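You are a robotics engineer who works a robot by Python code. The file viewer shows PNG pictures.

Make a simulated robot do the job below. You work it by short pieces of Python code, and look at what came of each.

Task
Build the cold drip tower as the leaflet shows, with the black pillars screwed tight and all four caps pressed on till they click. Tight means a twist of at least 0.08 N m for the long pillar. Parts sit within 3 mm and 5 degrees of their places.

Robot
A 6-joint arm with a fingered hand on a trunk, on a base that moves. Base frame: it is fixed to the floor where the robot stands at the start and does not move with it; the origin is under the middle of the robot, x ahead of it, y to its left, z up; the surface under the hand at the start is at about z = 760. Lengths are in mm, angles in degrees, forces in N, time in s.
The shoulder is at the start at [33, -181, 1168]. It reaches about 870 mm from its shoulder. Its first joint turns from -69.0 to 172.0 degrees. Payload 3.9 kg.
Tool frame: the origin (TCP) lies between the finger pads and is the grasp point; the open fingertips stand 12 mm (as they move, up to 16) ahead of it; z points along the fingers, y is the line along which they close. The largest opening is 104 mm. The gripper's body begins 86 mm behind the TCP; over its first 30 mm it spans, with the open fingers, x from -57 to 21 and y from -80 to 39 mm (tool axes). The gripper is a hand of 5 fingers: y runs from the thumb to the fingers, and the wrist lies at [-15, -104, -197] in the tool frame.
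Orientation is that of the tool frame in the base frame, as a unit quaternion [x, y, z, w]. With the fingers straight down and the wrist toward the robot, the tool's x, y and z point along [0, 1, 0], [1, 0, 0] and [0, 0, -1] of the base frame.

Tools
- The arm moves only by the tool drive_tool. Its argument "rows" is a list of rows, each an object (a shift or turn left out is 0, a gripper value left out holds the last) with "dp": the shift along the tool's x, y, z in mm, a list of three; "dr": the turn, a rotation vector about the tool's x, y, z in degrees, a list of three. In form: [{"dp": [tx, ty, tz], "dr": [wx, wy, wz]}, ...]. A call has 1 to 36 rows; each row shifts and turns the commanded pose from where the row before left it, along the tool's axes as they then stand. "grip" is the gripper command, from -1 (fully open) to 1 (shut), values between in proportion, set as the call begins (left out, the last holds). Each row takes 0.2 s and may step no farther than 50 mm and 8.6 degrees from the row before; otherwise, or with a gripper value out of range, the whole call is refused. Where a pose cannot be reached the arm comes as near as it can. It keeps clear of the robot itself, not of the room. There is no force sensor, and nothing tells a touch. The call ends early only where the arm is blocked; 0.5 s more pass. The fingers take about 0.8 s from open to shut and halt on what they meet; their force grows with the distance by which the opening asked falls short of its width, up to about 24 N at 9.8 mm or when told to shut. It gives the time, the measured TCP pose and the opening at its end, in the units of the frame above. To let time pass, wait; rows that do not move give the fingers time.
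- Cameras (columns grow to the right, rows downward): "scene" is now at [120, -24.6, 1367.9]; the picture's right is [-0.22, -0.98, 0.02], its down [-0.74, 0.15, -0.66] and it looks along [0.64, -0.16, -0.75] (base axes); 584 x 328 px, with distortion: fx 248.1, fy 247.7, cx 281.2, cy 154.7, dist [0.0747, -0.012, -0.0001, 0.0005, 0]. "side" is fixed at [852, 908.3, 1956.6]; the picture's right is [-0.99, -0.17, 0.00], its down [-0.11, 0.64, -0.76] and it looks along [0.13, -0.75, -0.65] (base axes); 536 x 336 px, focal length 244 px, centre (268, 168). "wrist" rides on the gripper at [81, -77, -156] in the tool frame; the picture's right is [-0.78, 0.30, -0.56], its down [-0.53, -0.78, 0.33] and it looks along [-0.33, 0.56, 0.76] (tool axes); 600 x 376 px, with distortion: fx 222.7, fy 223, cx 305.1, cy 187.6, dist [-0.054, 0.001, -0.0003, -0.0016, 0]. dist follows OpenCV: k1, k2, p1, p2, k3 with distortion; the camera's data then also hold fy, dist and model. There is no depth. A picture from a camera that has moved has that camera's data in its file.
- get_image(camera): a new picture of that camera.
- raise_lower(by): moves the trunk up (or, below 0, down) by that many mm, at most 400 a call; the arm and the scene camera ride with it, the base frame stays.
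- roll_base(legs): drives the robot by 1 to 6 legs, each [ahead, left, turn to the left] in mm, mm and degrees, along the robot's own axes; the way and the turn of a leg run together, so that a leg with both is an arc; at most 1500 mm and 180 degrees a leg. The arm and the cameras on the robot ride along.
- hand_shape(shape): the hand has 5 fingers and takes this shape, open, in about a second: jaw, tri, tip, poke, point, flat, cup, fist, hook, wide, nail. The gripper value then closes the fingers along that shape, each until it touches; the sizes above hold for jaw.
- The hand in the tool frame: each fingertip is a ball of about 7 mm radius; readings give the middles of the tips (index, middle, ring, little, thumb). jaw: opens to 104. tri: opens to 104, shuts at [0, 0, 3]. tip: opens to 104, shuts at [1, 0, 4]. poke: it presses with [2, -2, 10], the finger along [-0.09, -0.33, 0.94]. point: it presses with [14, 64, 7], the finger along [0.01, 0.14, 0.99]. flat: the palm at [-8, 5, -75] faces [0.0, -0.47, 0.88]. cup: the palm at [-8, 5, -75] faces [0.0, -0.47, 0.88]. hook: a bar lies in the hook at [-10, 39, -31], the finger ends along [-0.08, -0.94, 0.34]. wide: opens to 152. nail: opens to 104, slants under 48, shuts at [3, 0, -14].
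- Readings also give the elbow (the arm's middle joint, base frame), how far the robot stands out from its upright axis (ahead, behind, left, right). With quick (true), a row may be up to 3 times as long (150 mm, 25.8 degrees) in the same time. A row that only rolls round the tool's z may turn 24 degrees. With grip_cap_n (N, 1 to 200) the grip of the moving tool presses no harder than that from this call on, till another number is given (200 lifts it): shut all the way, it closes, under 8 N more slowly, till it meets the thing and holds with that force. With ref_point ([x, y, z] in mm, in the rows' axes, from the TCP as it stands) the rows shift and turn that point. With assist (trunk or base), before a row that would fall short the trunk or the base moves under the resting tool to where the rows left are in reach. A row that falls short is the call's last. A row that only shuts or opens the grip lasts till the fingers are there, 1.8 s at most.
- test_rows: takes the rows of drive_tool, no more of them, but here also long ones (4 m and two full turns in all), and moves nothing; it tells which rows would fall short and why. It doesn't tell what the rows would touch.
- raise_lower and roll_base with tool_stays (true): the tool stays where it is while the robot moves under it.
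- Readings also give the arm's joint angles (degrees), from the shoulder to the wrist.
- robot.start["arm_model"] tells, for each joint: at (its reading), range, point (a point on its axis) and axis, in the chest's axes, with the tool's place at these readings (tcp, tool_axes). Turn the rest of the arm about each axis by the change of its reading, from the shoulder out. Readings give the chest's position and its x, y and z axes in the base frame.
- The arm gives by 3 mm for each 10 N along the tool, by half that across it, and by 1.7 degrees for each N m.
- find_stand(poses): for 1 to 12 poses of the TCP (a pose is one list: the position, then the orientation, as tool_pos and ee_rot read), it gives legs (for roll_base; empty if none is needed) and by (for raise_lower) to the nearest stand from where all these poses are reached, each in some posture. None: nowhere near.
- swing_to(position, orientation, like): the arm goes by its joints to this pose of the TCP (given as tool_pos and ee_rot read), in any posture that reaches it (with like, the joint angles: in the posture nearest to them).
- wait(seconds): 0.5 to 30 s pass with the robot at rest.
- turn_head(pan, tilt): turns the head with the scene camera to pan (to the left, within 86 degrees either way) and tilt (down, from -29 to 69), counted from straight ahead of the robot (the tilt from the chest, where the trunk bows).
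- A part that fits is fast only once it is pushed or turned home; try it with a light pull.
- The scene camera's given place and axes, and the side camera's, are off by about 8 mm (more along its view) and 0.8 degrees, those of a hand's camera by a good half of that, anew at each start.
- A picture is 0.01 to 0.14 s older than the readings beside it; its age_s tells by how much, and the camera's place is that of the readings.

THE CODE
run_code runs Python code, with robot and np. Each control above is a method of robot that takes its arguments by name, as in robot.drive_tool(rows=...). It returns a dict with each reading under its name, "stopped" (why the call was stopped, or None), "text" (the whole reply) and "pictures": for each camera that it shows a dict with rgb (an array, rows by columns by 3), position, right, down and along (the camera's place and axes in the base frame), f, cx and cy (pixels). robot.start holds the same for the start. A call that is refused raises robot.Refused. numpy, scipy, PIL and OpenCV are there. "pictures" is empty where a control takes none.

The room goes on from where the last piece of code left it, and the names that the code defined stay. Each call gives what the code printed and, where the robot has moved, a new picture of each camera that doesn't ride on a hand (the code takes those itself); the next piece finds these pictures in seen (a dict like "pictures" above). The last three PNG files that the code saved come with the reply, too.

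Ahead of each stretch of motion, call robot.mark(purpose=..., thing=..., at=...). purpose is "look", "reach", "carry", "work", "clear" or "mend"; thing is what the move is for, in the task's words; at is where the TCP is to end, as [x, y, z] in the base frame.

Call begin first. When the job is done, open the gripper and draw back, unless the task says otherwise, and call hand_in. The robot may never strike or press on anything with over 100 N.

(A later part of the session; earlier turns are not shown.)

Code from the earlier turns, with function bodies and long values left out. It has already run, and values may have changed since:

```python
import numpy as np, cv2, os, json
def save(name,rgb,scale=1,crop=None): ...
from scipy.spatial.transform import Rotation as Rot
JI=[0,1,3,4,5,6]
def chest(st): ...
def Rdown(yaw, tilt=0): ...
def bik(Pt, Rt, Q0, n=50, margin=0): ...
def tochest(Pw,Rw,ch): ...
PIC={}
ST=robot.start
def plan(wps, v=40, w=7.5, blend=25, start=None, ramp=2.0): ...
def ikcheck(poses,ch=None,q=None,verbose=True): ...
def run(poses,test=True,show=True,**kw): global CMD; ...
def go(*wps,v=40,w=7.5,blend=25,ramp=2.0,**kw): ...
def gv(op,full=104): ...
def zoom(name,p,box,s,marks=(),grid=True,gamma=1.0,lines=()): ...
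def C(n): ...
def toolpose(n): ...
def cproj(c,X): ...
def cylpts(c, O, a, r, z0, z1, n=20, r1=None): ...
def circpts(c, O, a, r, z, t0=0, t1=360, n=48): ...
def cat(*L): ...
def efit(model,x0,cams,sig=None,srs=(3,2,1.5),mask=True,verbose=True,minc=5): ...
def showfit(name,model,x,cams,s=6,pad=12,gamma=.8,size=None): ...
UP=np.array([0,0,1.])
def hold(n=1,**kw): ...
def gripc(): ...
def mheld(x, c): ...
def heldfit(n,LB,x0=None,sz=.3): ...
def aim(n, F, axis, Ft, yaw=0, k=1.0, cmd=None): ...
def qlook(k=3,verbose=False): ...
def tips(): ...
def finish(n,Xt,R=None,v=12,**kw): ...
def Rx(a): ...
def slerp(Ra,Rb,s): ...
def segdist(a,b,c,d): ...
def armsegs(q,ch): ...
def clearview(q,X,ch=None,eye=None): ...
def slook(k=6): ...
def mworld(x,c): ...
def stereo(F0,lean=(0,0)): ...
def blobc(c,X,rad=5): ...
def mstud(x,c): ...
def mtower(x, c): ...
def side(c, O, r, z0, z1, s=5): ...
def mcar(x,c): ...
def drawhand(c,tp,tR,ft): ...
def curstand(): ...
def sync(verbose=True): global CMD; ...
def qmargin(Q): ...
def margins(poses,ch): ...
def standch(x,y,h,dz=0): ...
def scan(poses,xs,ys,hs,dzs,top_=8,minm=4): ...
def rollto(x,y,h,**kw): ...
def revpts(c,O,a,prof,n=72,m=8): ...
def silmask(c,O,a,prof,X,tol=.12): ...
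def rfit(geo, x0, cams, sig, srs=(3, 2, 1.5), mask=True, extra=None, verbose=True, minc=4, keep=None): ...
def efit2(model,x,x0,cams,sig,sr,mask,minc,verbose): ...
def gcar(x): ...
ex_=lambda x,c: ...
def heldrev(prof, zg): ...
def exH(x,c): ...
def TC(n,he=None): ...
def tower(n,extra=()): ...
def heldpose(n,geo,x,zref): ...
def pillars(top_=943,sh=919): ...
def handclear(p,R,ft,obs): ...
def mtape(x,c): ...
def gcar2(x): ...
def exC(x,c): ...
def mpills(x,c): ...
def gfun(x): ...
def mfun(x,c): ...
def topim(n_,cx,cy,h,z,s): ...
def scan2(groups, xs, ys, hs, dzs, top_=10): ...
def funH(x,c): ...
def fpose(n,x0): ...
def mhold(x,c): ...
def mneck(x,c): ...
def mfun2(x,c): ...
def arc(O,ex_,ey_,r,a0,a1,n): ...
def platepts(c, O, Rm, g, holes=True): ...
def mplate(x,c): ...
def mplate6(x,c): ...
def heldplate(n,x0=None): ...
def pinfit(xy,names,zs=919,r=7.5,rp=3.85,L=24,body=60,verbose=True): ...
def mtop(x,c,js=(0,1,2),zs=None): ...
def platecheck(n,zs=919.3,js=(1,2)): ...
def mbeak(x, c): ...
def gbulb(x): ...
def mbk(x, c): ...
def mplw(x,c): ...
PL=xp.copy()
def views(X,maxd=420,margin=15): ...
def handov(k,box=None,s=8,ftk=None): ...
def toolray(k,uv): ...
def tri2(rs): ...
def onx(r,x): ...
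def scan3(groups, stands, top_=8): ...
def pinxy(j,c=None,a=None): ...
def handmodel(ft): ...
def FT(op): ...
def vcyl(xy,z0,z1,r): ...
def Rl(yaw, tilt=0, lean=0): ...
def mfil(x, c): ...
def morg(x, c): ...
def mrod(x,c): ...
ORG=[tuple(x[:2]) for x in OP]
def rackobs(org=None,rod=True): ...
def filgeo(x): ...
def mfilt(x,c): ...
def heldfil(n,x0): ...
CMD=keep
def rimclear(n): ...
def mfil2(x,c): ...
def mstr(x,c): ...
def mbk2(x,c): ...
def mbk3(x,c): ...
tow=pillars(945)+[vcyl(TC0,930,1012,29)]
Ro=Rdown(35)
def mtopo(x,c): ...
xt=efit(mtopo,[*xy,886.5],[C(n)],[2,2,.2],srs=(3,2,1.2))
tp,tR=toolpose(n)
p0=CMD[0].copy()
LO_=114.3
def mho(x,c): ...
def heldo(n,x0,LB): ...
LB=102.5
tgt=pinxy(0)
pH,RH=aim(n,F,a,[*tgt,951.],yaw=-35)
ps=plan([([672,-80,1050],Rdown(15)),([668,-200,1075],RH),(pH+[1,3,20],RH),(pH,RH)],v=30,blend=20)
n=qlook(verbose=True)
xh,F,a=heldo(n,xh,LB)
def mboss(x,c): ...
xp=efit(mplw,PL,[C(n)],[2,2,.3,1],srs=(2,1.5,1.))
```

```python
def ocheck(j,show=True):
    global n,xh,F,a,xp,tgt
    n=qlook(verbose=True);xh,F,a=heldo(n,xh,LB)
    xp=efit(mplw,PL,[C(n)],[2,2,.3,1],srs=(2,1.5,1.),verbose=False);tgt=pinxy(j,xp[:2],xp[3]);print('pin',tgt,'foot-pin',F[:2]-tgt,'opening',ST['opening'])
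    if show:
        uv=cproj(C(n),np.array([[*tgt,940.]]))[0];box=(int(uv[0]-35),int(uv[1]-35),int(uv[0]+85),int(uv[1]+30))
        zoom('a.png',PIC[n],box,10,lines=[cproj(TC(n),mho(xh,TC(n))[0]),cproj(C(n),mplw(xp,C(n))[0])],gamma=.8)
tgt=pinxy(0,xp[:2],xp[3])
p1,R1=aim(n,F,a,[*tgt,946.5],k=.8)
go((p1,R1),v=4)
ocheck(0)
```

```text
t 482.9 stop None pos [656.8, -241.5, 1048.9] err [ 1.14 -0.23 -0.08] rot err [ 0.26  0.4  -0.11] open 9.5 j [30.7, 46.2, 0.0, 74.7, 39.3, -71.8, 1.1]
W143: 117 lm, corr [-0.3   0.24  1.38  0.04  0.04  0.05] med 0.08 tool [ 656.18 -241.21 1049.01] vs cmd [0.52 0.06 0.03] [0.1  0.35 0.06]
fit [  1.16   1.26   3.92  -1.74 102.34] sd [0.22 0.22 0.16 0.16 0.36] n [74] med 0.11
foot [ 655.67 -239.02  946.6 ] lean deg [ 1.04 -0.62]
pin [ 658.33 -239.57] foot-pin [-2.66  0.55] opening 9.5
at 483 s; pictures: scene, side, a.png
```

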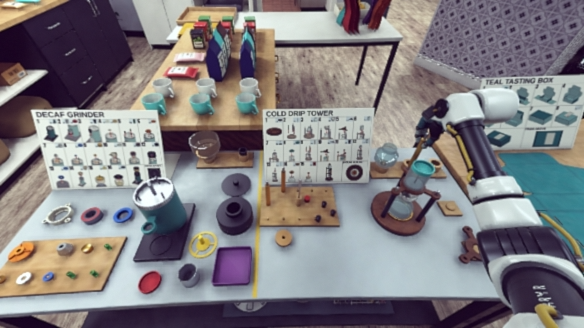

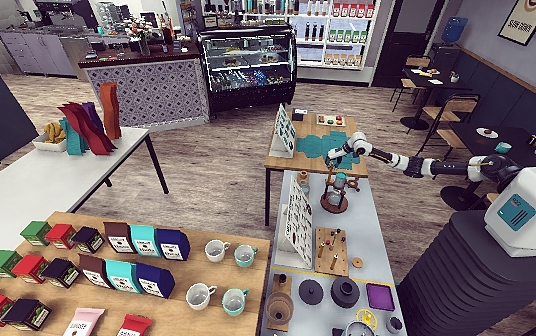

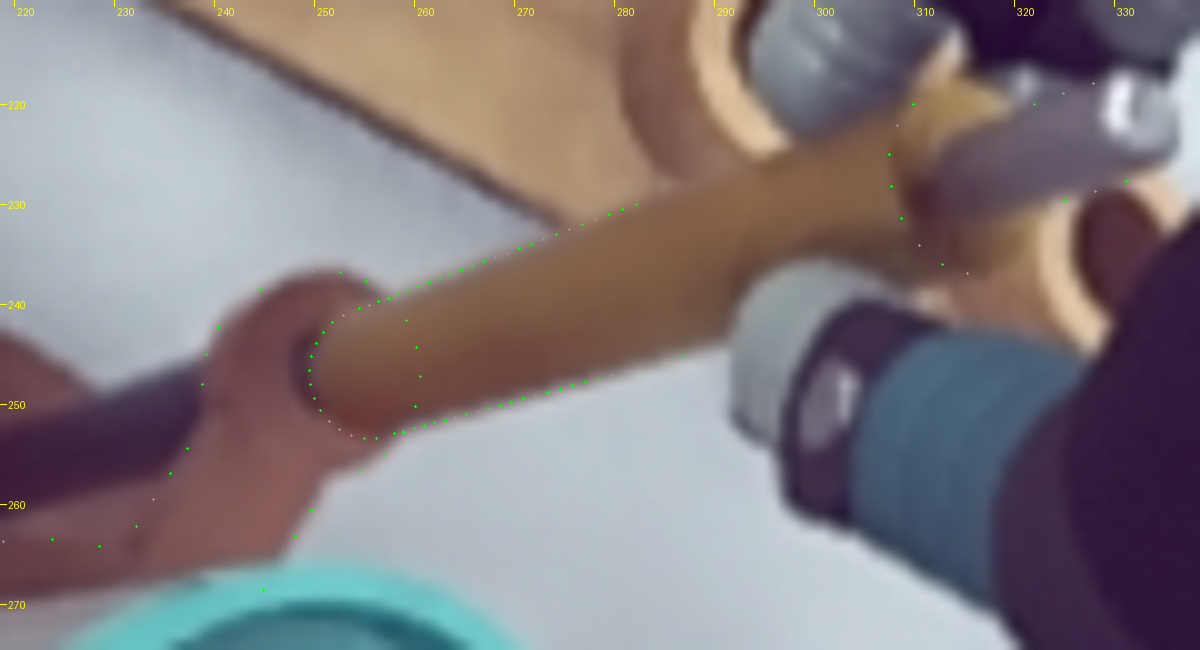

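```python
p1,R1=aim(n,F,a,[*tgt,945.7],k=.6)
go((p1,R1),v=3)
ocheck(0)
```

```text
t 483.4 stop None pos [657.1, -241.2, 1046.9] err [-0.1  -0.05 -1.19] rot err [ 0.14  0.37 -0.11] open 9.5 j [30.0, 46.1, 0.0, 75.1, 38.9, -70.8, 1.3]
W144: 119 lm, corr [-0.61 -0.45 -0.5   0.03  0.13  0.01] med 0.08 tool [ 657.22 -241.24 1047.61] vs cmd [ 0.02 -0.09 -0.48] [0.07 0.48 0.08]
fit [  1.12   1.36   4.62  -2.03 102.3 ] sd [0.22 0.21 0.16 0.15 0.36] n [75] med 0.11
foot [ 657.29 -239.07  945.21] lean deg [ 0.77 -0.64]
pin [ 658.46 -239.46] foot-pin [-1.17  0.39] opening 9.5
at 483 s; pictures: scene, side, a.png
```

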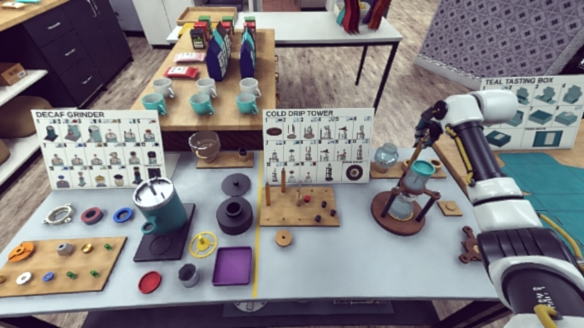

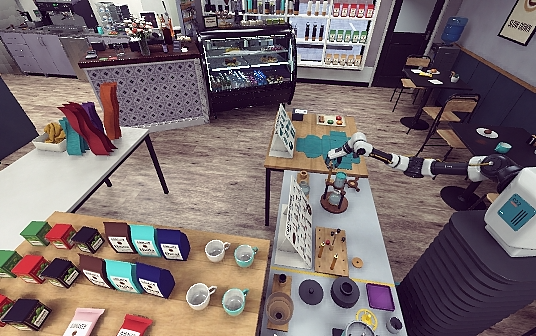

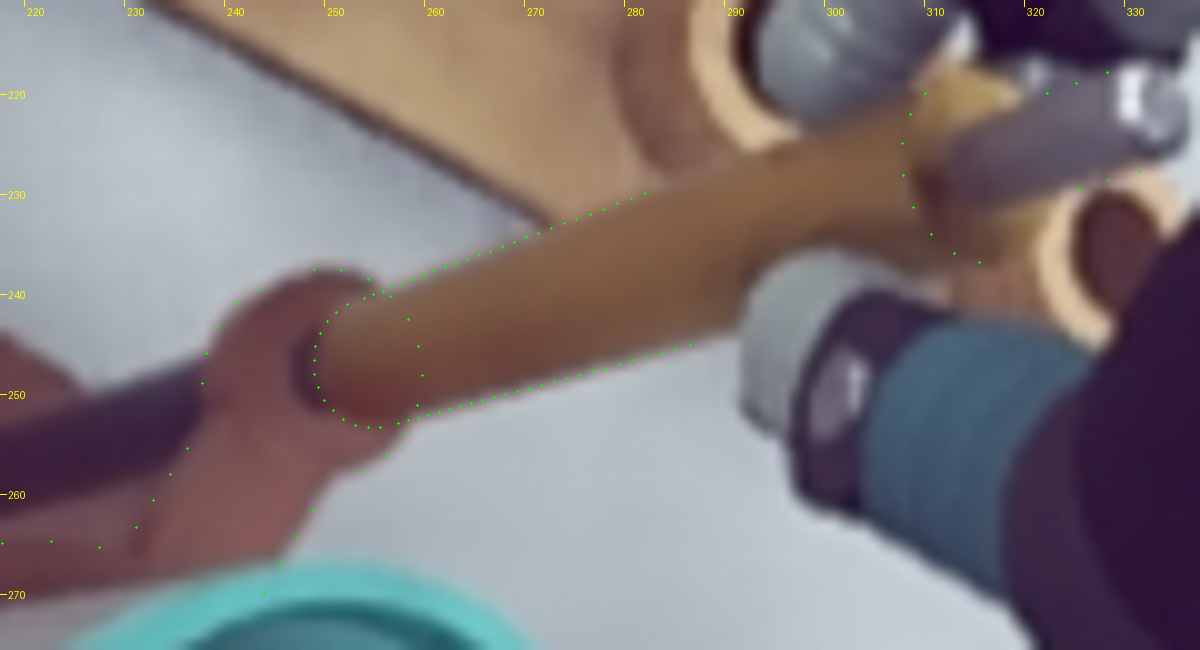

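```python
p0=CMD[0].copy();d=np.r_[(tgt-F[:2])*1.25,0]
run([(p0+d+[0,0,-.3],CMD[1]),(p0+d+[0,0,-2],CMD[1]),(p0+d+[0,0,-4.5],CMD[1]),(p0+d+[0,0,-7],CMD[1])])
ocheck(0)
```

```text
t 484.4 stop None pos [658.9, -240.9, 1039.1] err [ 0.23  0.75 -1.99] rot err [ 0.06  0.29 -0.11] open 9.6 j [30.1, 45.5, 0.0, 74.1, 38.5, -69.9, 0.7]
W145: 112 lm, corr [-0.1   0.05  0.66  0.06  0.    0.04] med 0.07 tool [ 658.52 -241.06 1040.53] vs cmd [-0.14  0.59 -0.55] [0.09 0.34 0.03]
fit [  0.8    1.41   4.29  -3.31 102.24] sd [0.23 0.22 0.16 0.15 0.36] n [70] med 0.14
foot [ 657.57 -239.19  938.17] lean deg [ 1.4  -0.65]
pin [ 658.37 -239.47] foot-pin [-0.81  0.28] opening 9.6
at 484 s; pictures: scene, side, a.png
```

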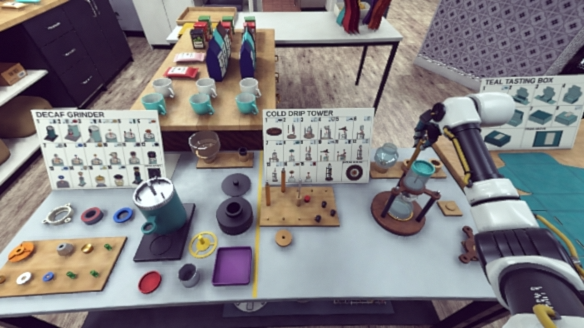

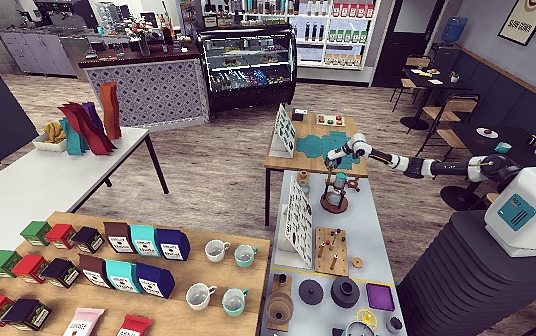

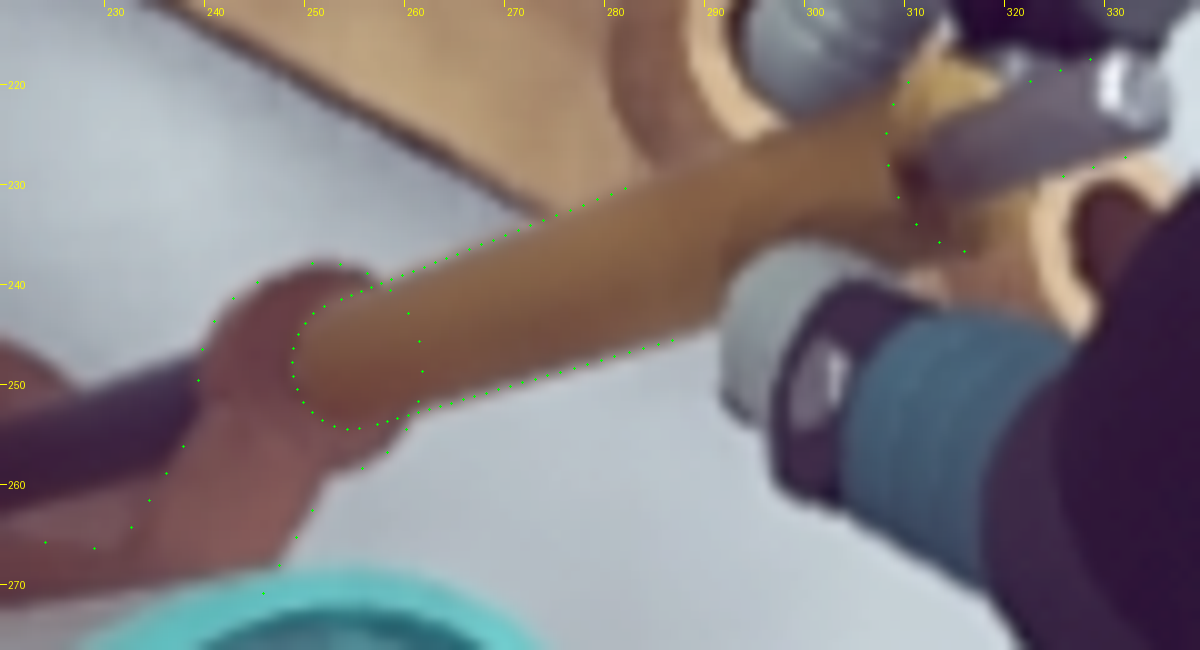

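```python
G=F+a*99;d=np.r_[tgt-G[:2],0];print(d)
p0=CMD[0].copy()
go((p0+d+[0,0,-4],CMD[1]),(p0+d+[0,0,-10.2],CMD[1]),v=3,blend=2)
ocheck(0)
```

```text
[-1.62  0.85  0.  ]
t 486.0 stop None pos [657.6, -240.4, 1031.4] err [0.55 0.4  0.51] rot err [ 0.06  0.13 -0.11] open 9.9 j [29.2, 45.3, 0.0, 73.7, 38.4, -68.6, 0.6]
W146: 108 lm, corr [-0.52 -0.63  1.58  0.   -0.01  0.07] med 0.08 tool [ 657.15 -240.99 1031.73] vs cmd [ 0.1  -0.19  0.84] [0.03 0.21 0.03]
fit [  0.53   1.19   4.27  -2.11 102.22] sd [0.22 0.21 0.16 0.14 0.36] n [70] med 0.14
foot [ 657.63 -239.24  929.41] lean deg [ 0.45 -0.74]
pin [ 658.41 -239.44] foot-pin [-0.78  0.2 ] opening 9.9
at 486 s; pictures: scene, side, a.png
```

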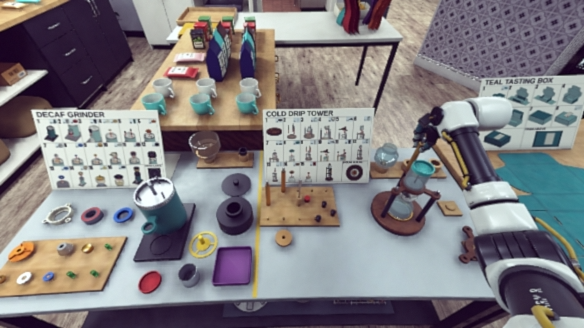

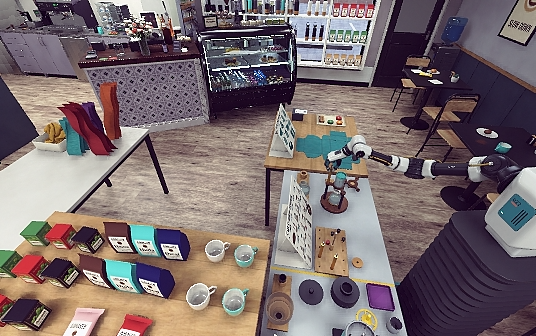

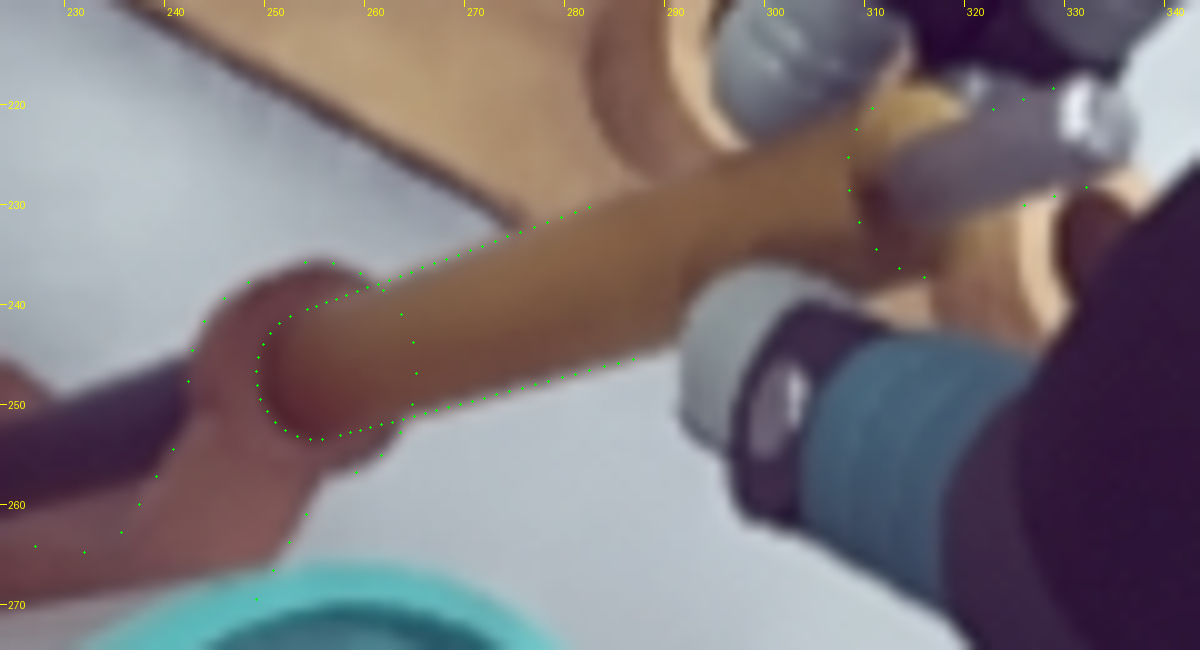

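```python
def mstand(x,c): # foot x,y,z ; lean
    a=np.array([np.radians(x[3]),np.radians(x[4]),1.]);a/=np.linalg.norm(a);F=np.array(x[:3])
    return cat(cylpts(c,F,a,7.6,3,80,25),circpts(c,F,a,7.6,0,-80,80,14),circpts(c,F,a,7.55,LO_,-70,70,8),cylpts(c,F,a,3.9,LO_+11,LO_+18,3))
def orelease():
    robot.mark(purpose='clear',thing='orange pillar',at=(CMD[0]+[0,0,52]).round(1).tolist())
    hold(1,grip=gv(34))
    n=qlook();x=efit(mstand,[*F[:2],929.3,0,0],[C(n)],[1,1,.3,2,2],srs=(3,2,1.2),mask=False);return x
SO={}
SO[0]=orelease()
def oapproach(i,yaw,via,name,others):
    global n,xt,Ro
    Ro=Rdown(yaw);xy=np.array(ORG[i])
    robot.mark(purpose='reach',thing=name,at=[*xy.round(1),876])
    p0=CMD[0].copy()
    ps=plan([(p0+[0,0,58],CMD[1])]+via+[([*xy,965],Ro),([*xy,922],Ro)],v=38,blend=14);w_,m_=ikcheck(ps+[(np.r_[xy,876],Ro)]);assert w_<.5
    cl=[round(handclear(p,R,FT(36),others)[0]) for p,R in ps+[(np.r_[xy,876],Ro)]];print(cl);assert min(cl)>5
    run(ps)
    n=qlook(verbose=True)
    xt=efit(mtopo,[*xy,886.5],[C(n)],[2,2,.2],srs=(3,2,1.2))
    showfit('a.png',mtopo,xt,[C(n)],size=600,pad=40)
def ostand(j): return [vcyl(pinxy(j),929,1044,7.6),vcyl(pinxy(j),1040,1066,4)]
oapproach(1,45,[([662,-190,1098],Rdown(5)),([678,130,1010],Rdown(42))],'second orange pillar',tow+ostand(0)+rackobs([ORG[2]]))
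```

```text
t 487.5 stop None pos [656.9, -241.2, 1028.9] err [-0.15 -0.4  -1.99] rot err [0.14 0.21 0.05] open 35.3 j [29.1, 45.2, 0.0, 73.6, 38.4, -68.6, 0.6]
fit [ 657.45 -239.14  929.48    0.13   -0.5 ] sd [0.14 0.15 0.29 0.09 0.1 ] n [74] med 0.17
ik worst 0.02 margin 23.0 end [ 47.   0.  41.  22. -57. -39.]
[8, 14, 30, 59, 79, 104, 135, 170, 159, 133, 112, 92, 73, 60, 48, 41, 24]
t 491.1 stop None pos [681.1, 178.0, 919.9] err [-0.68 -0.59 -2.1 ] rot err [ 0.04  0.11 -0.03] open 35.0 j [44.0, 0.1, 0.0, 53.8, 20.4, -66.4, -34.6]
W148: 24 lm, corr [-0.11 -0.12 -0.27  0.01  0.08  0.02] med 0.12 tool [681.16 177.77 920.92] vs cmd [-0.62 -0.82 -1.08] [0.1  0.2  0.03]
fit [682.36 178.52 886.52] sd [0.21 0.07 0.2 ] n [35] med 0.07
at 491 s; pictures: scene, side, a.png
```

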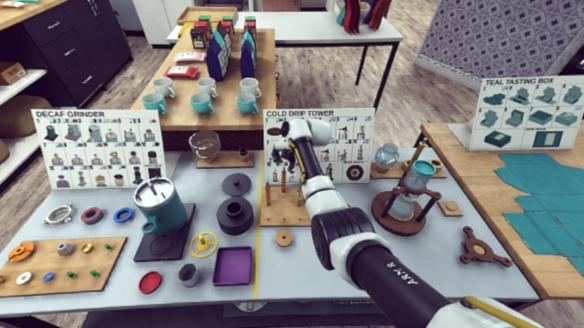

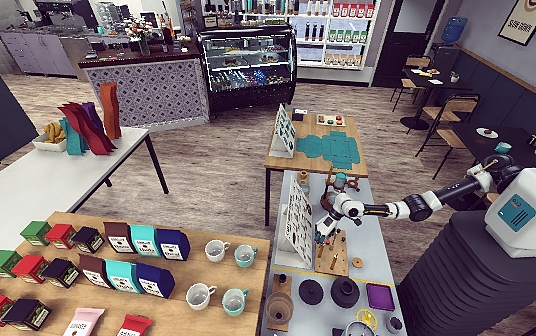

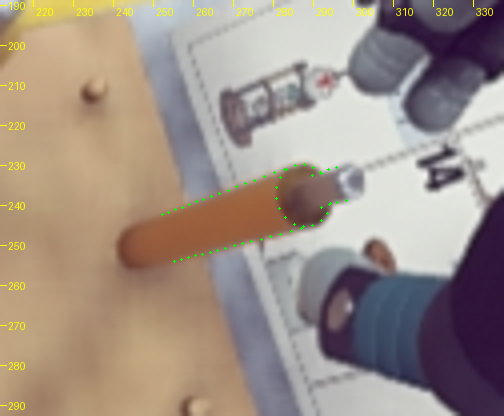

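```python
def ogrip():
    global n,LB
    finish(n,np.r_[xt[0]-.1,xt[1],876.5]-Ro@[0.3,0.8,0],R=Ro,v=18)
    n=qlook(verbose=True);tp,tR=toolpose(n);e=tR.T@(np.r_[xt[:2],872.]-tp)-[.3,.8,0];e[2]=0;print('off',e)
    if np.linalg.norm(e)>2.2: go((CMD[0]+tR@e*.8,CMD[1]),v=2)
    hold(1,grip=1,grip_cap_n=8);print(tips());assert ST['opening']>3
    n=qlook();tp,tR=toolpose(n);LB=tp[2]-772.5;print('LB',LB)
def ocarry(j,yaw,via,name):
    global xh,F,a,tgt
    tgt=pinxy(j);robot.mark(purpose='carry',thing=name,at=[*tgt.round(1),1032])
    p0=CMD[0].copy();Rp=Rdown(yaw);pH=np.r_[tgt,952+LB]-Rp@[1,0.5,0]
    ps=plan([(p0+[0,0,24],CMD[1])],v=10,ramp=1)[:-1]
    ps+=plan([(p0+[0,0,60],CMD[1])]+via+[(pH+[0,0,20],Rp),(pH,Rp)],v=32,blend=20,start=ps[-1]);w_,m_=ikcheck(ps);assert w_<.5
    print([round(min(segdist(p,p-[0,0,LB],c_,d_)-7.6-r2 for c_,d_,r2 in OBS)) for p,R in ps])
    run(ps);print(tips());assert ST['opening']>3
    g=gripc();xh=np.array([g[0],g[1],g[0],g[1],LB]);ocheck(j)
ogrip()
OBS=tow+ostand(0)+rackobs([ORG[2]])
ocarry(2,40,[([672,90,1020],Rdown(45)),([550,-50,1075],Rdown(42)),([510,-210,1078],Rdown(40))],'second orange pillar')
```

```text
t 492.5 stop None pos [682.6, 179.4, 878.2] err [0.07 0.84 0.62] rot err [0.14 0.31 0.  ] open 35.0 j [46.0, 0.1, 0.0, 41.9, 22.3, -57.3, -38.6]
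W149: 24 lm, corr [ 0.94  0.11 -0.18 -0.05 -0.03  0.04] med 0.08 tool [682.14 178.84 876.62] vs cmd [-0.39  0.28 -0.96] [0.2  0.36 0.01]
off [-0.69 -0.87  0.  ]
t 494.3 stop None pos [682.6, 179.6, 878.5] err [0.07 1.04 0.92] rot err [0.25 0.27 0.  ] open 9.0 j [46.0, 0.1, 0.0, 42.0, 22.2, -57.3, -38.6]
[[8.0, 8.9, 3.7], [-9.2, 9.3, 4.0], [-0.2, -15.2, 2.8]]
LB 104.48003878400857
ik worst 132.32 margin 23.3 end [ 12.  72.  74.  95. -69. -45.]
Traceback (most recent call last):
  File "code176", line 19, in <module>
    ocarry(2,40,[([672,90,1020],Rdown(45)),([550,-50,1075],Rdown(42)),([510,-210,1078],Rdown(40))],'second orange pillar')
    ~~~~~~^^^^^^^^^^^^^^^^^^^^^^^^^^^^^^^^^^^^^^^^^^^^^^^^^^^^^^^^^^^^^^^^^^^^^^^^^^^^^^^^^^^^^^^^^^^^^^^^^^^^^^^^^^^^^^^^
  File "code176", line 13, in ocarry
    ps+=plan([(p0+[0,0,60],CMD[1])]+via+[(pH+[0,0,20],Rp),(pH,Rp)],v=32,blend=20,start=ps[-1]);w_,m_=ikcheck(ps);assert w_<.5
                                                                                                                        ^^^^^
AssertionError
at 494 s; pictures: scene, side
```

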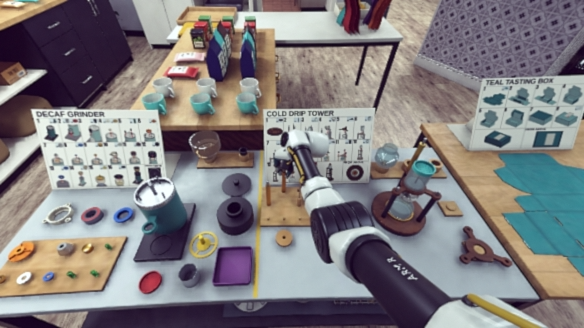

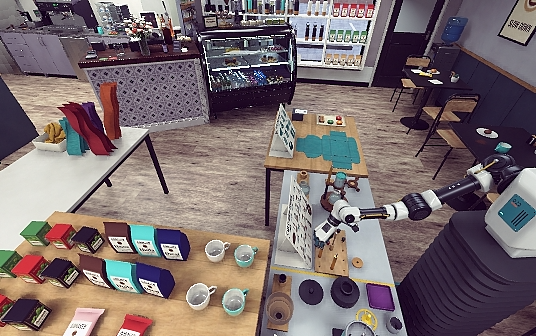

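```python
def jpath(ps):
    ch=chest(ST);Q=np.array(ST['joint angles'],float)[JI][None];out=[]
    for p,R in ps:
        Pc,Rc=tochest(p,R,ch);Q,e=bik(Pc,Rc,Q,30);out.append(np.r_[p,Q[0],e[0]])
    return np.array(out)
tgt=pinxy(2);p0=CMD[0].copy()
for yaw,via in [(40,[([672,90,1020],45),([550,-50,1075],42),([510,-210,1078],40)]),(15,[([672,90,1020],42),([570,-60,1070],30),([525,-210,1072],18)]),(20,[([672,90,1020],42),([600,-100,1120],30),([560,-260,1130],20)])]:
    Rp=Rdown(yaw);pH=np.r_[tgt,952+LB]
    ps=plan([(p0+[0,0,60],CMD[1])]+[(p,Rdown(y)) for p,y in via]+[(pH+[0,0,20],Rp),(pH,Rp)],v=32,blend=20)
    print(jpath(ps)[8:].round(0))
```

```text
[[ 624.   34. 1042.   33.   21.   92.   39.  -91.  -24.    0.]
 [ 604.   12. 1051.   29.   27.   98.   44.  -91.  -20.    0.]
 [ 584.  -10. 1059.   25.   34.  103.   51.  -90.  -17.    0.]
 [ 565.  -33. 1068.   20.   42.  108.   57.  -86.  -12.    0.]
 [ 549.  -58. 1075.   14.   53.  111.   65.  -79.   -9.    0.]
 [ 540.  -88. 1076.    7.   64.  111.   74.  -69.   -9.    0.]
 [ 533. -118. 1076.   -4.   79.  110.   85.  -54.  -11.    0.]
 [ 525. -148. 1077.   -3.   79.  106.   88.  -55.  -14.   15.]
 [ 518. -178. 1077.   10.   63.  104.   72.  -72.  -11.   38.]
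 [ 514. -209. 1078.   10.   62.  104.   64.  -69.   -4.   78.]
 [ 526. -237. 1077.  -28.  109.   90.  133.  -30.  -42.   28.]
 [ 542. -264. 1077.  -30.  108.   77.  151.  -41.  -63.    0.]
 [ 553. -284. 1069.  -46.  118.   61.  164.  -47.  -82.   74.]
 [ 553. -284. 1056.  -51.  119.   58.  164.  -49.  -85.  100.]]
[[ 628.   25. 1042.   32.   21.   93.   35.  -89.  -18.    0.]
 [ 611.   -0. 1050.   28.   27.   98.   39.  -89.  -14.    0.]
 [ 594.  -25. 1058.   24.   34.  103.   44.  -88.   -9.    0.]
 [ 577.  -51. 1067.   19.   42.  108.   50.  -84.   -3.    0.]
 [ 564.  -79. 1070.   13.   52.  110.   56.  -78.    2.    0.]
 [ 555. -110. 1071.    5.   63.  111.   62.  -67.    6.    0.]
 [ 546. -140. 1071.  -13.   86.  111.   72.  -43.   16.    0.]
 [ 537. -170. 1071.  -18.   89.  111.   73.  -37.   18.   59.]
 [ 529. -201. 1072.  -20.   95.  117.   46.  -41.   67.  202.]
 [ 533. -232. 1073.  -66.  147.  103.  104.   31.   41.   74.]
 [ 545. -261. 1075.  -27.  102.   96.  112.  -24.  -11.  109.]
 [ 553. -283. 1069.   -5.   80.   91.   81.  -49.   -2.   30.]
 [ 553. -284. 1056.   -6.   80.   89.   84.  -48.   -5.   18.]]
[[ 647.   23. 1055.   36.   21.   88.   36.  -90.  -21.    0.]
 [ 637.   -4. 1069.   35.   26.   91.   40.  -91.  -18.    0.]
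 [ 626.  -30. 1083.   33.   31.   95.   44.  -91.  -14.    0.]
 [ 616.  -57. 1097.   31.   37.   97.   49.  -90.  -11.    0.]
 [ 606.  -83. 1111.   29.   44.   99.   54.  -89.   -8.    0.]
 [ 597. -112. 1120.   26.   52.  100.   60.  -85.   -5.    0.]
 [ 589. -142. 1123.   21.   59.  100.   66.  -79.   -4.    0.]
 [ 582. -173. 1125.   15.   68.   99.   72.  -72.   -3.    0.]
 [ 574. -203. 1126.    7.   79.   98.   81.  -61.   -3.    0.]
 [ 567. -234. 1128.    0.   86.   95.   89.  -54.   -4.    8.]
 [ 559. -262. 1121.   -9.   95.   93.   99.  -45.   -7.   25.]
 [ 555. -277. 1093.  -10.   90.   90.   94.  -43.   -8.   29.]
 [ 553. -284. 1069.  -12.   89.   87.   98.  -42.  -14.   11.]
 [ 553. -284. 1056.  -37.  110.   86.  129.  -19.  -25.    4.]]
at 494 s; pictures: none, as the robot has not moved
```

```python
def jcont(p0,R0,q0,p1,R1,N=25):
    ch=chest(ST);Q=np.array(q0,float)[None];we=0
    rv=Rot.from_matrix(R0.T@R1).as_rotvec()
    for s in np.arange(1,N+1)/N:
        Pc,Rc=tochest(p0+(p1-p0)*s,R0@Rot.from_rotvec(rv*s).as_matrix(),ch);Q,e=bik(Pc,Rc,Q,40);we=max(we,e[0])
    return Q[0],we
pc=np.array([594.,-232,1024]);qc=[12.7,60,85.2,66.5,-64.1,-12.1]
for z in(1030,1060,1100):
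  for yaw in(-40,-20,0,20,40,60,80):
    q,e=jcont(pc,Rdown(20),qc,np.r_[pinxy(2),z],Rdown(yaw));m,Q=margins([(np.r_[pinxy(2),z],Rdown(yaw))],chest(ST))
    print(z,yaw,q.round(),round(e,1),'|',Q[0].round(),m.round())
```

```text
1030 -40 [ -2.  63.  97.  30. -74.  64.] 0.0 | [ -2.  63.  97.  30. -74.  64.] [41.]
1030 -20 [-24.  86.  98.  48. -43.  62.] 8.8 | [nan nan nan nan nan nan] [-1.]
1030 0 [-25.  90.  94.  71. -31.  29.] 17.5 | [nan nan nan nan nan nan] [-1.]
1030 20 [-11.  83.  86.  94. -42. -16.] 0.0 | [-38. 109.  80. 145. -23. -43.] [19.]
1030 40 [ 12.  69.  73.  93. -68. -47.] 0.0 | [ 12.  69.  73.  93. -68. -47.] [47.]
1030 60 [ 33.  59.  55.  83. -91. -73.] 0.0 | [ 33.  59.  55.  83. -91. -73.] [24.]
1030 80 [  58.   50.   29.   60. -107. -103.] 10.5 | [nan nan nan nan nan nan] [-1.]
1060 -40 [ -4.  70. 100.  36. -74.  68.] 0.0 | [ -4.  70. 100.  36. -74.  68.] [41.]
1060 -20 [ -6.  73. 100.  49. -61.  47.] 39.3 | [nan nan nan nan nan nan] [-1.]
1060 0 [-17.  84.  97.  68. -41.  28.] 98.2 | [nan nan nan nan nan nan] [-1.]
1060 20 [-30. 103.  85. 123. -27. -26.] 49.9 | [nan nan nan nan nan nan] [-1.]
1060 40 [ 11.  73.  75.  96. -69. -45.] 0.0 | [ 11.  73.  75.  96. -69. -45.] [46.]
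1060 60 [ 34.  61.  58.  85. -93. -69.] 0.0 | [ 34.  61.  58.  85. -93. -69.] [22.]
1060 80 [  55.   52.   37.   65. -111.  -97.] 1.6 | [nan nan nan nan nan nan] [-1.]
1100 -40 [ -7.  80. 103.  44. -72.  73.] 17.7 | [nan nan nan nan nan nan] [-1.]
1100 -20 [  2.  70. 104.  54. -71.  43.] 94.4 | [nan nan nan nan nan nan] [-1.]
1100 0 [-10.  92. 101.  76. -46.  27.] 219.1 | [nan nan nan nan nan nan] [-1.]
1100 20 [-15.  96.  89. 105. -40. -13.] 26.3 | [nan nan nan nan nan nan] [-1.]
1100 40 [ 12.  77.  77.  99. -71. -42.] 0.0 | [ 12.  77.  77.  99. -71. -42.] [44.]
1100 60 [ 36.  63.  61.  86. -97. -66.] 0.0 | [ 36.  63.  61.  86. -97. -66.] [18.]
1100 80 [  64.   52.   32.   59. -113.  -97.] 0.0 | [  64.   52.   32.   59. -113.  -97.] [2.]
at 494 s; pictures: none, as the robot has not moved
```

```python
ocarry(2,48,[([672,90,1020],Rdown(47)),([570,-90,1072],Rdown(55)),([535,-195,1074],Rdown(58)),([530,-250,1074],Rdown(56))],'second orange pillar')
```

```text
ik worst 0.03 margin 23.3 end [ 21.  67.  68.  92. -79. -55.]
[66, 66, 66, 66, 66, 57, 46, 43, 47, 57, 76, 100, 126, 124, 97, 71, 45, 26, 27, 27, 25, 23, 11, -1]
t 499.5 stop None pos [554.4, -286.6, 1056.0] err [ 0.7  -1.36 -0.48] rot err [0.12 0.32 0.06] open 7.6 j [19.6, 68.0, 0.0, 70.1, 92.3, -79.0, -53.4]
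[[9.0, 7.8, 4.3], [-9.2, 9.3, 4.0], [-0.2, -12.8, 2.6]]
W151: 141 lm, corr [ 0.54 -0.58 -0.13  0.09 -0.05 -0.04] med 0.07 tool [ 553.94 -286.08 1055.75] vs cmd [ 0.24 -0.85 -0.73] [0.08 0.37 0.04]
fit [ -0.99   0.03  -1.35  -1.29 103.98] sd [0.21 0.19 0.18 0.15 0.36] n [77] med 0.21
foot [ 553.41 -287.81  951.77] lean deg [0.72 0.62]
pin [ 553.66 -283.62] foot-pin [-0.25 -4.18] opening 7.6
at 500 s; pictures: scene, side, a.png
```

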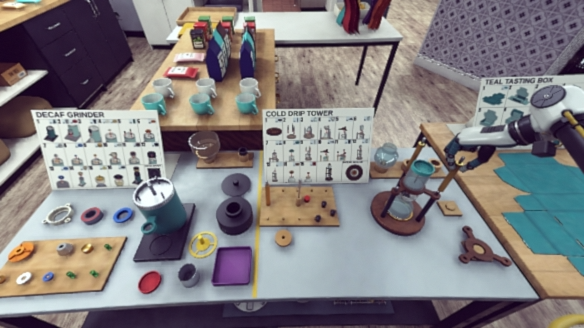

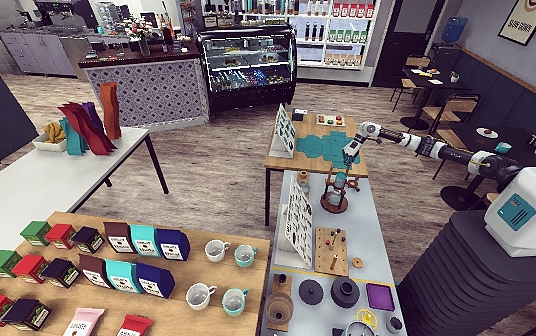

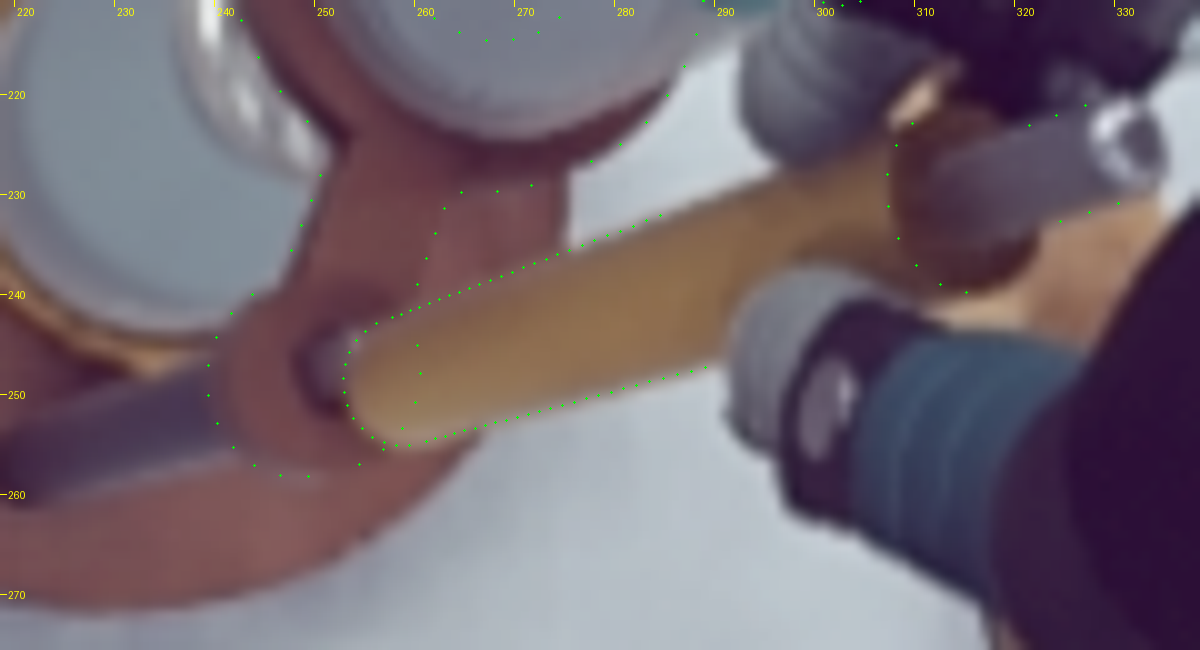

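```python
tgt=(tgt+pinxy(2))/2
p1,R1=aim(n,F,a,[*tgt,946.8],k=.8)
go((p1,R1),v=4)
ocheck(2);print(xp,pinxy(2))
```

```text
t 500.4 stop None pos [552.4, -282.4, 1050.3] err [-0.32 -0.17 -1.22] rot err [0.17 0.08 0.16] open 7.6 j [16.6, 69.2, 0.0, 71.2, 95.1, -75.9, -53.9]
W152: 138 lm, corr [ 0.6  -0.83 -0.43 -0.01  0.03 -0.01] med 0.06 tool [ 552.71 -282.93 1050.35] vs cmd [-0.01 -0.7  -1.18] [ 0.09 -0.05  0.15]
fit [ -0.93   0.03  -0.72  -1.85 104.06] sd [0.21 0.19 0.17 0.15 0.36] n [77] med 0.18
foot [ 553.14 -283.73  946.28] lean deg [0.18 0.13]
pin [ 553.52 -283.95] foot-pin [-0.37  0.22] opening 7.6
[ 593.4  -231.49  929.06   -7.24] [ 553.29 -284.2 ]
at 500 s; pictures: scene, side, a.png
```

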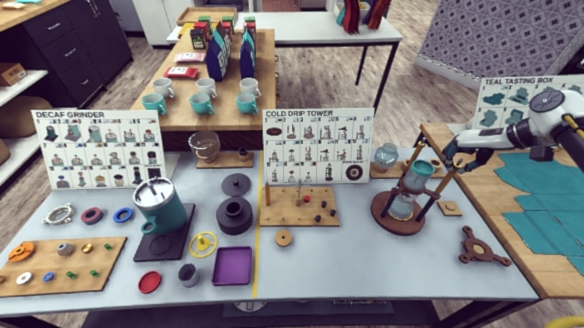

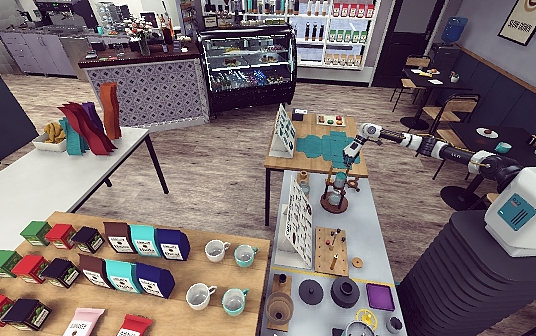

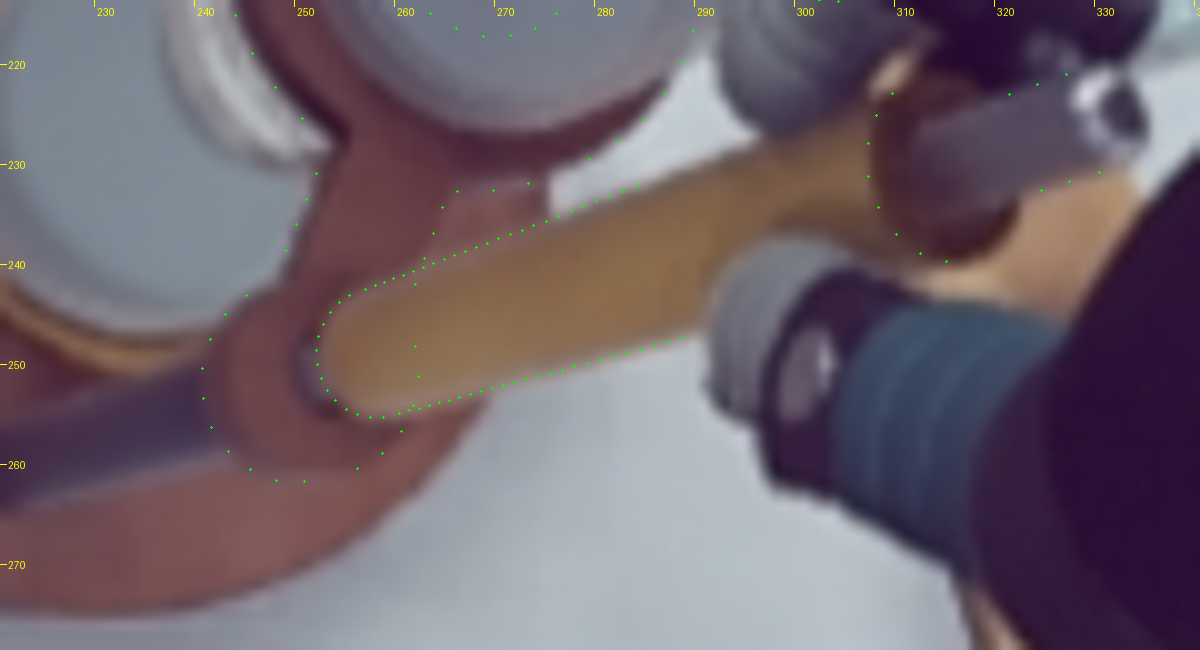

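```python
p0=CMD[0].copy();d=np.r_[(tgt-F[:2])*1.0,0]
run([(p0+d+[0,0,-1],CMD[1]),(p0+d+[0,0,-3.2],CMD[1]),(p0+d+[0,0,-5.8],CMD[1]),(p0+d+[0,0,-8.5],CMD[1])])
ocheck(2)
```

```text
t 501.8 stop None pos [554.0, -284.5, 1042.2] err [ 0.91 -2.04 -0.82] rot err [0.17 0.08 0.16] open 7.6 j [17.1, 68.1, 0.0, 70.2, 94.2, -76.0, -54.8]
W153: 139 lm, corr [ 0.54 -0.04 -0.16 -0.06 -0.01  0.04] med 0.07 tool [ 553.02 -283.88 1042.45] vs cmd [-0.07 -1.42 -0.58] [ 0.13 -0.11  0.12]
fit [ -0.89   0.04   0.28  -2.   103.98] sd [0.21 0.19 0.16 0.15 0.36] n [76] med 0.22
foot [ 552.73 -284.04  938.44] lean deg [ 0.58 -0.21]
pin [ 553.59 -283.85] foot-pin [-0.86 -0.2 ] opening 7.6
at 502 s; pictures: scene, side, a.png
```

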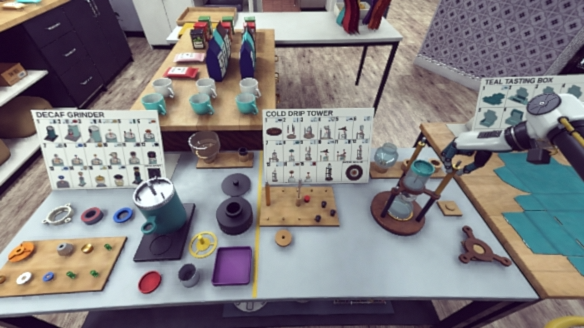

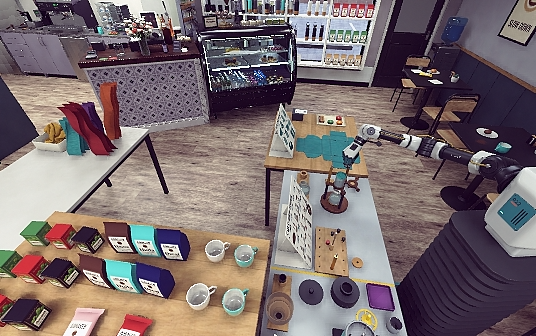

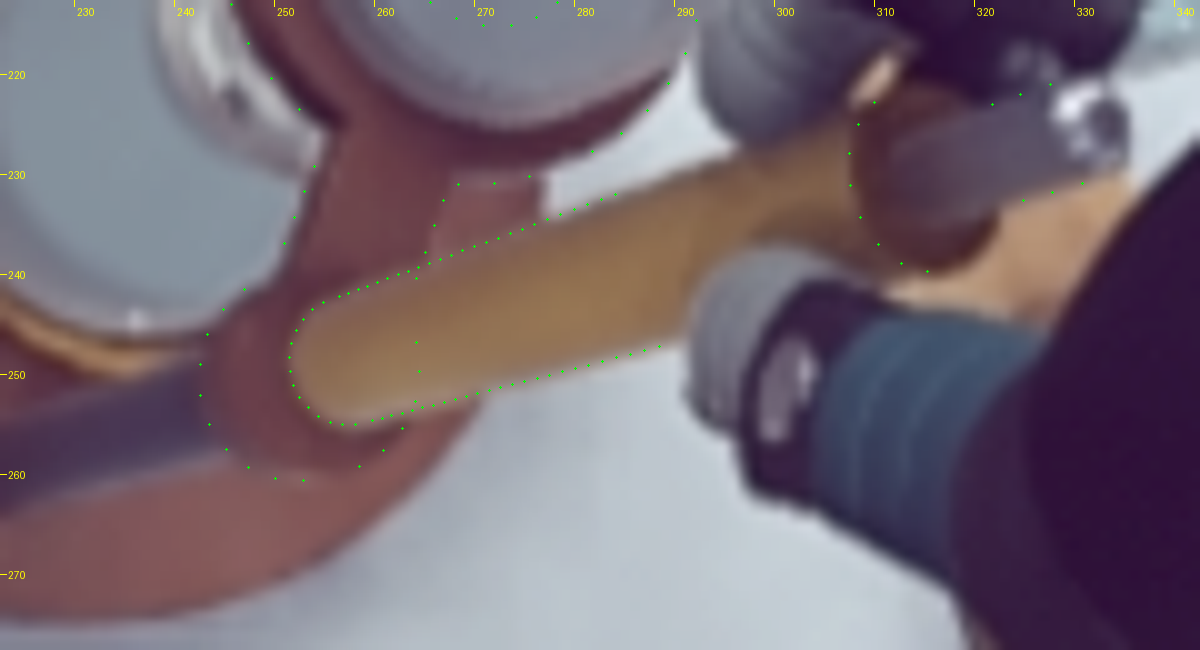

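```python
G=F+a*100;d=np.r_[(tgt-G[:2])*.7,0]
go((CMD[0]+d+[0,0,-10.2],CMD[1]),v=3)
ocheck(2,False)
assert F[2]<930.6
SO[2]=orelease()
oapproach(2,60,[([548,-215,1100],Rdown(57)),([585,40,1040],Rdown(58)),([614,205,990],Rdown(60))],'third orange pillar',tow+ostand(0)+ostand(2)+rackobs([]))
```

```text
t 503.1 stop None pos [553.6, -281.8, 1034.2] err [0.62 0.27 1.38] rot err [ 0.2  -0.18  0.16] open 7.7 j [17.3, 66.9, 0.0, 69.4, 93.2, -75.8, -55.6]
W154: 137 lm, corr [ 0.95 -0.55 -0.69 -0.08  0.02 -0.07] med 0.06 tool [ 553.47 -283.18 1033.84] vs cmd [ 0.49 -1.11  1.02] [ 0.09 -0.13  0.09]
fit [ -1.24   0.38  -1.44  -1.39 103.81] sd [0.21 0.19 0.18 0.16 0.37] n [76] med 0.29
foot [ 554.89 -284.12  930.03] lean deg [-0.12  0.24]
pin [ 553.28 -283.83] foot-pin [ 1.61 -0.29] opening 7.7
t 504.7 stop None pos [554.5, -282.4, 1032.3] err [ 1.52 -0.33 -0.52] rot err [0.17 0.08 0.16] open 35.0 j [17.1, 66.9, 0.0, 69.3, 93.3, -75.7, -55.7]
fit [ 555.27 -283.73  929.63   -0.95   -0.27] sd [0.19 0.1  0.29 0.11 0.07] n [78] med 0.27
ik worst 0.05 margin 17.3 end [ 38.  -5.  57.  23. -68. -48.]
[9, 14, 22, 46, 73, 79, 94, 118, 145, 158, 131, 107, 90, 83, 77, 81, 86, 79, 74, 62]
t 509.0 stop None pos [620.3, 235.1, 920.5] err [ 0.58  1.1  -1.5 ] rot err [ 0.31  0.27 -0.02] open 35.0 j [37.0, -5.5, 0.0, 66.5, 21.2, -76.6, -44.2]
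W156: 11 lm, corr [ 0.28  0.05 -0.45 -0.    0.01  0.08] med 0.06 tool [619.52 233.56 920.28] vs cmd [-0.2  -0.43 -1.72] [ 0.2   0.19 -0.02]
fit [619.93 234.07 886.54] sd [0.21 0.08 0.2 ] n [34] med 0.1
at 509 s; pictures: scene, side, a.png
```

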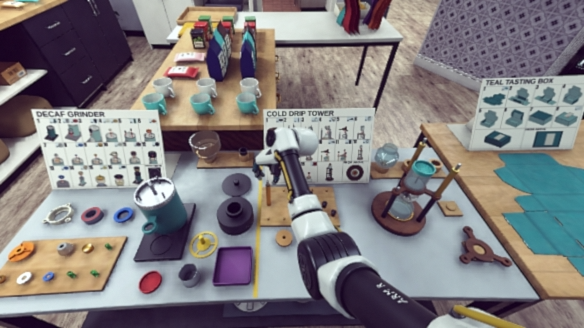

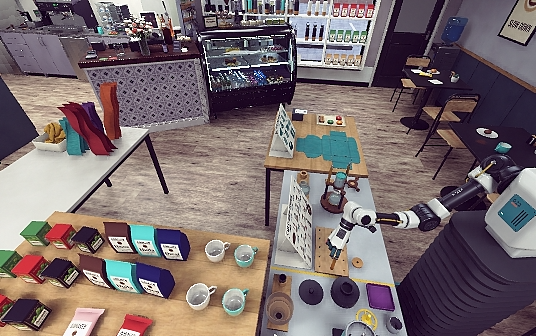

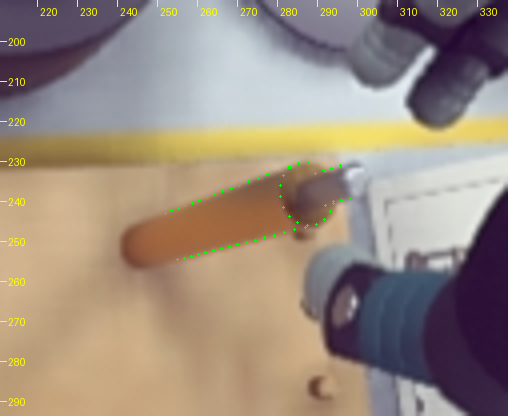

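```python
ogrip()
OBS=tow+ostand(0)+ostand(2)+rackobs([])
ocarry(1,42,[([585,160,1020],Rdown(56)),([560,20,1068],Rdown(50)),([560,-130,1076],Rdown(43))],'third orange pillar')
```

```text
t 510.3 stop None pos [620.1, 234.2, 877.1] err [ 0.21  0.54 -1.12] rot err [ 0.03 -0.   -0.04] open 35.0 j [36.8, -5.3, 0.0, 59.0, 21.8, -69.4, -47.5]
W157: 9 lm, corr [ 0.49 -0.59 -0.26 -0.04 -0.02  0.04] med 0.16 tool [619.53 233.35 877.33] vs cmd [-0.36 -0.31 -0.89] [-0.14 -0.09 -0.07]
off [-0.25  0.04  0.  ]
t 512.0 stop None pos [620.1, 234.3, 877.3] err [ 0.21  0.64 -0.92] rot err [ 0.03 -0.   -0.04] open 9.6 j [36.8, -5.3, 0.0, 59.1, 21.8, -69.4, -47.5]
[[8.7, 10.7, 3.9], [-9.2, 10.2, 3.9], [0.0, -13.8, 3.5]]
LB 105.00216127331282
ik worst 0.04 margin 16.4 end [ 11.  65.  93.  82. -69. -27.]
[94, 94, 94, 94, 93, 80, 62, 47, 34, 31, 46, 71, 99, 127, 136, 106, 76, 48, 25, 11, -1]
t 517.2 stop None pos [567.6, -171.8, 1056.0] err [-0.    0.19 -1.  ] rot err [ 0.04  0.36 -0.05] open 6.5 j [11.9, 64.2, 0.0, 93.9, 80.7, -70.2, -25.9]
[[8.7, 10.7, 3.9], [-9.1, 8.5, 3.3], [0.0, -13.0, 3.0]]
W159: 107 lm, corr [-0.13 -0.29  0.24 -0.01 -0.04 -0.04] med 0.06 tool [ 566.79 -172.12 1055.93] vs cmd [-0.81 -0.13 -1.07] [ 0.03  0.36 -0.02]
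fit [  0.54   0.34   2.18   0.03 104.75] sd [0.21 0.19 0.16 0.15 0.36] n [77] med 0.13
foot [ 564.69 -170.43  951.19] lean deg [ 1.11 -0.6 ]
pin [ 567.47 -170.8 ] foot-pin [-2.78  0.37] opening 6.5
at 517 s; pictures: scene, side, a.png
```

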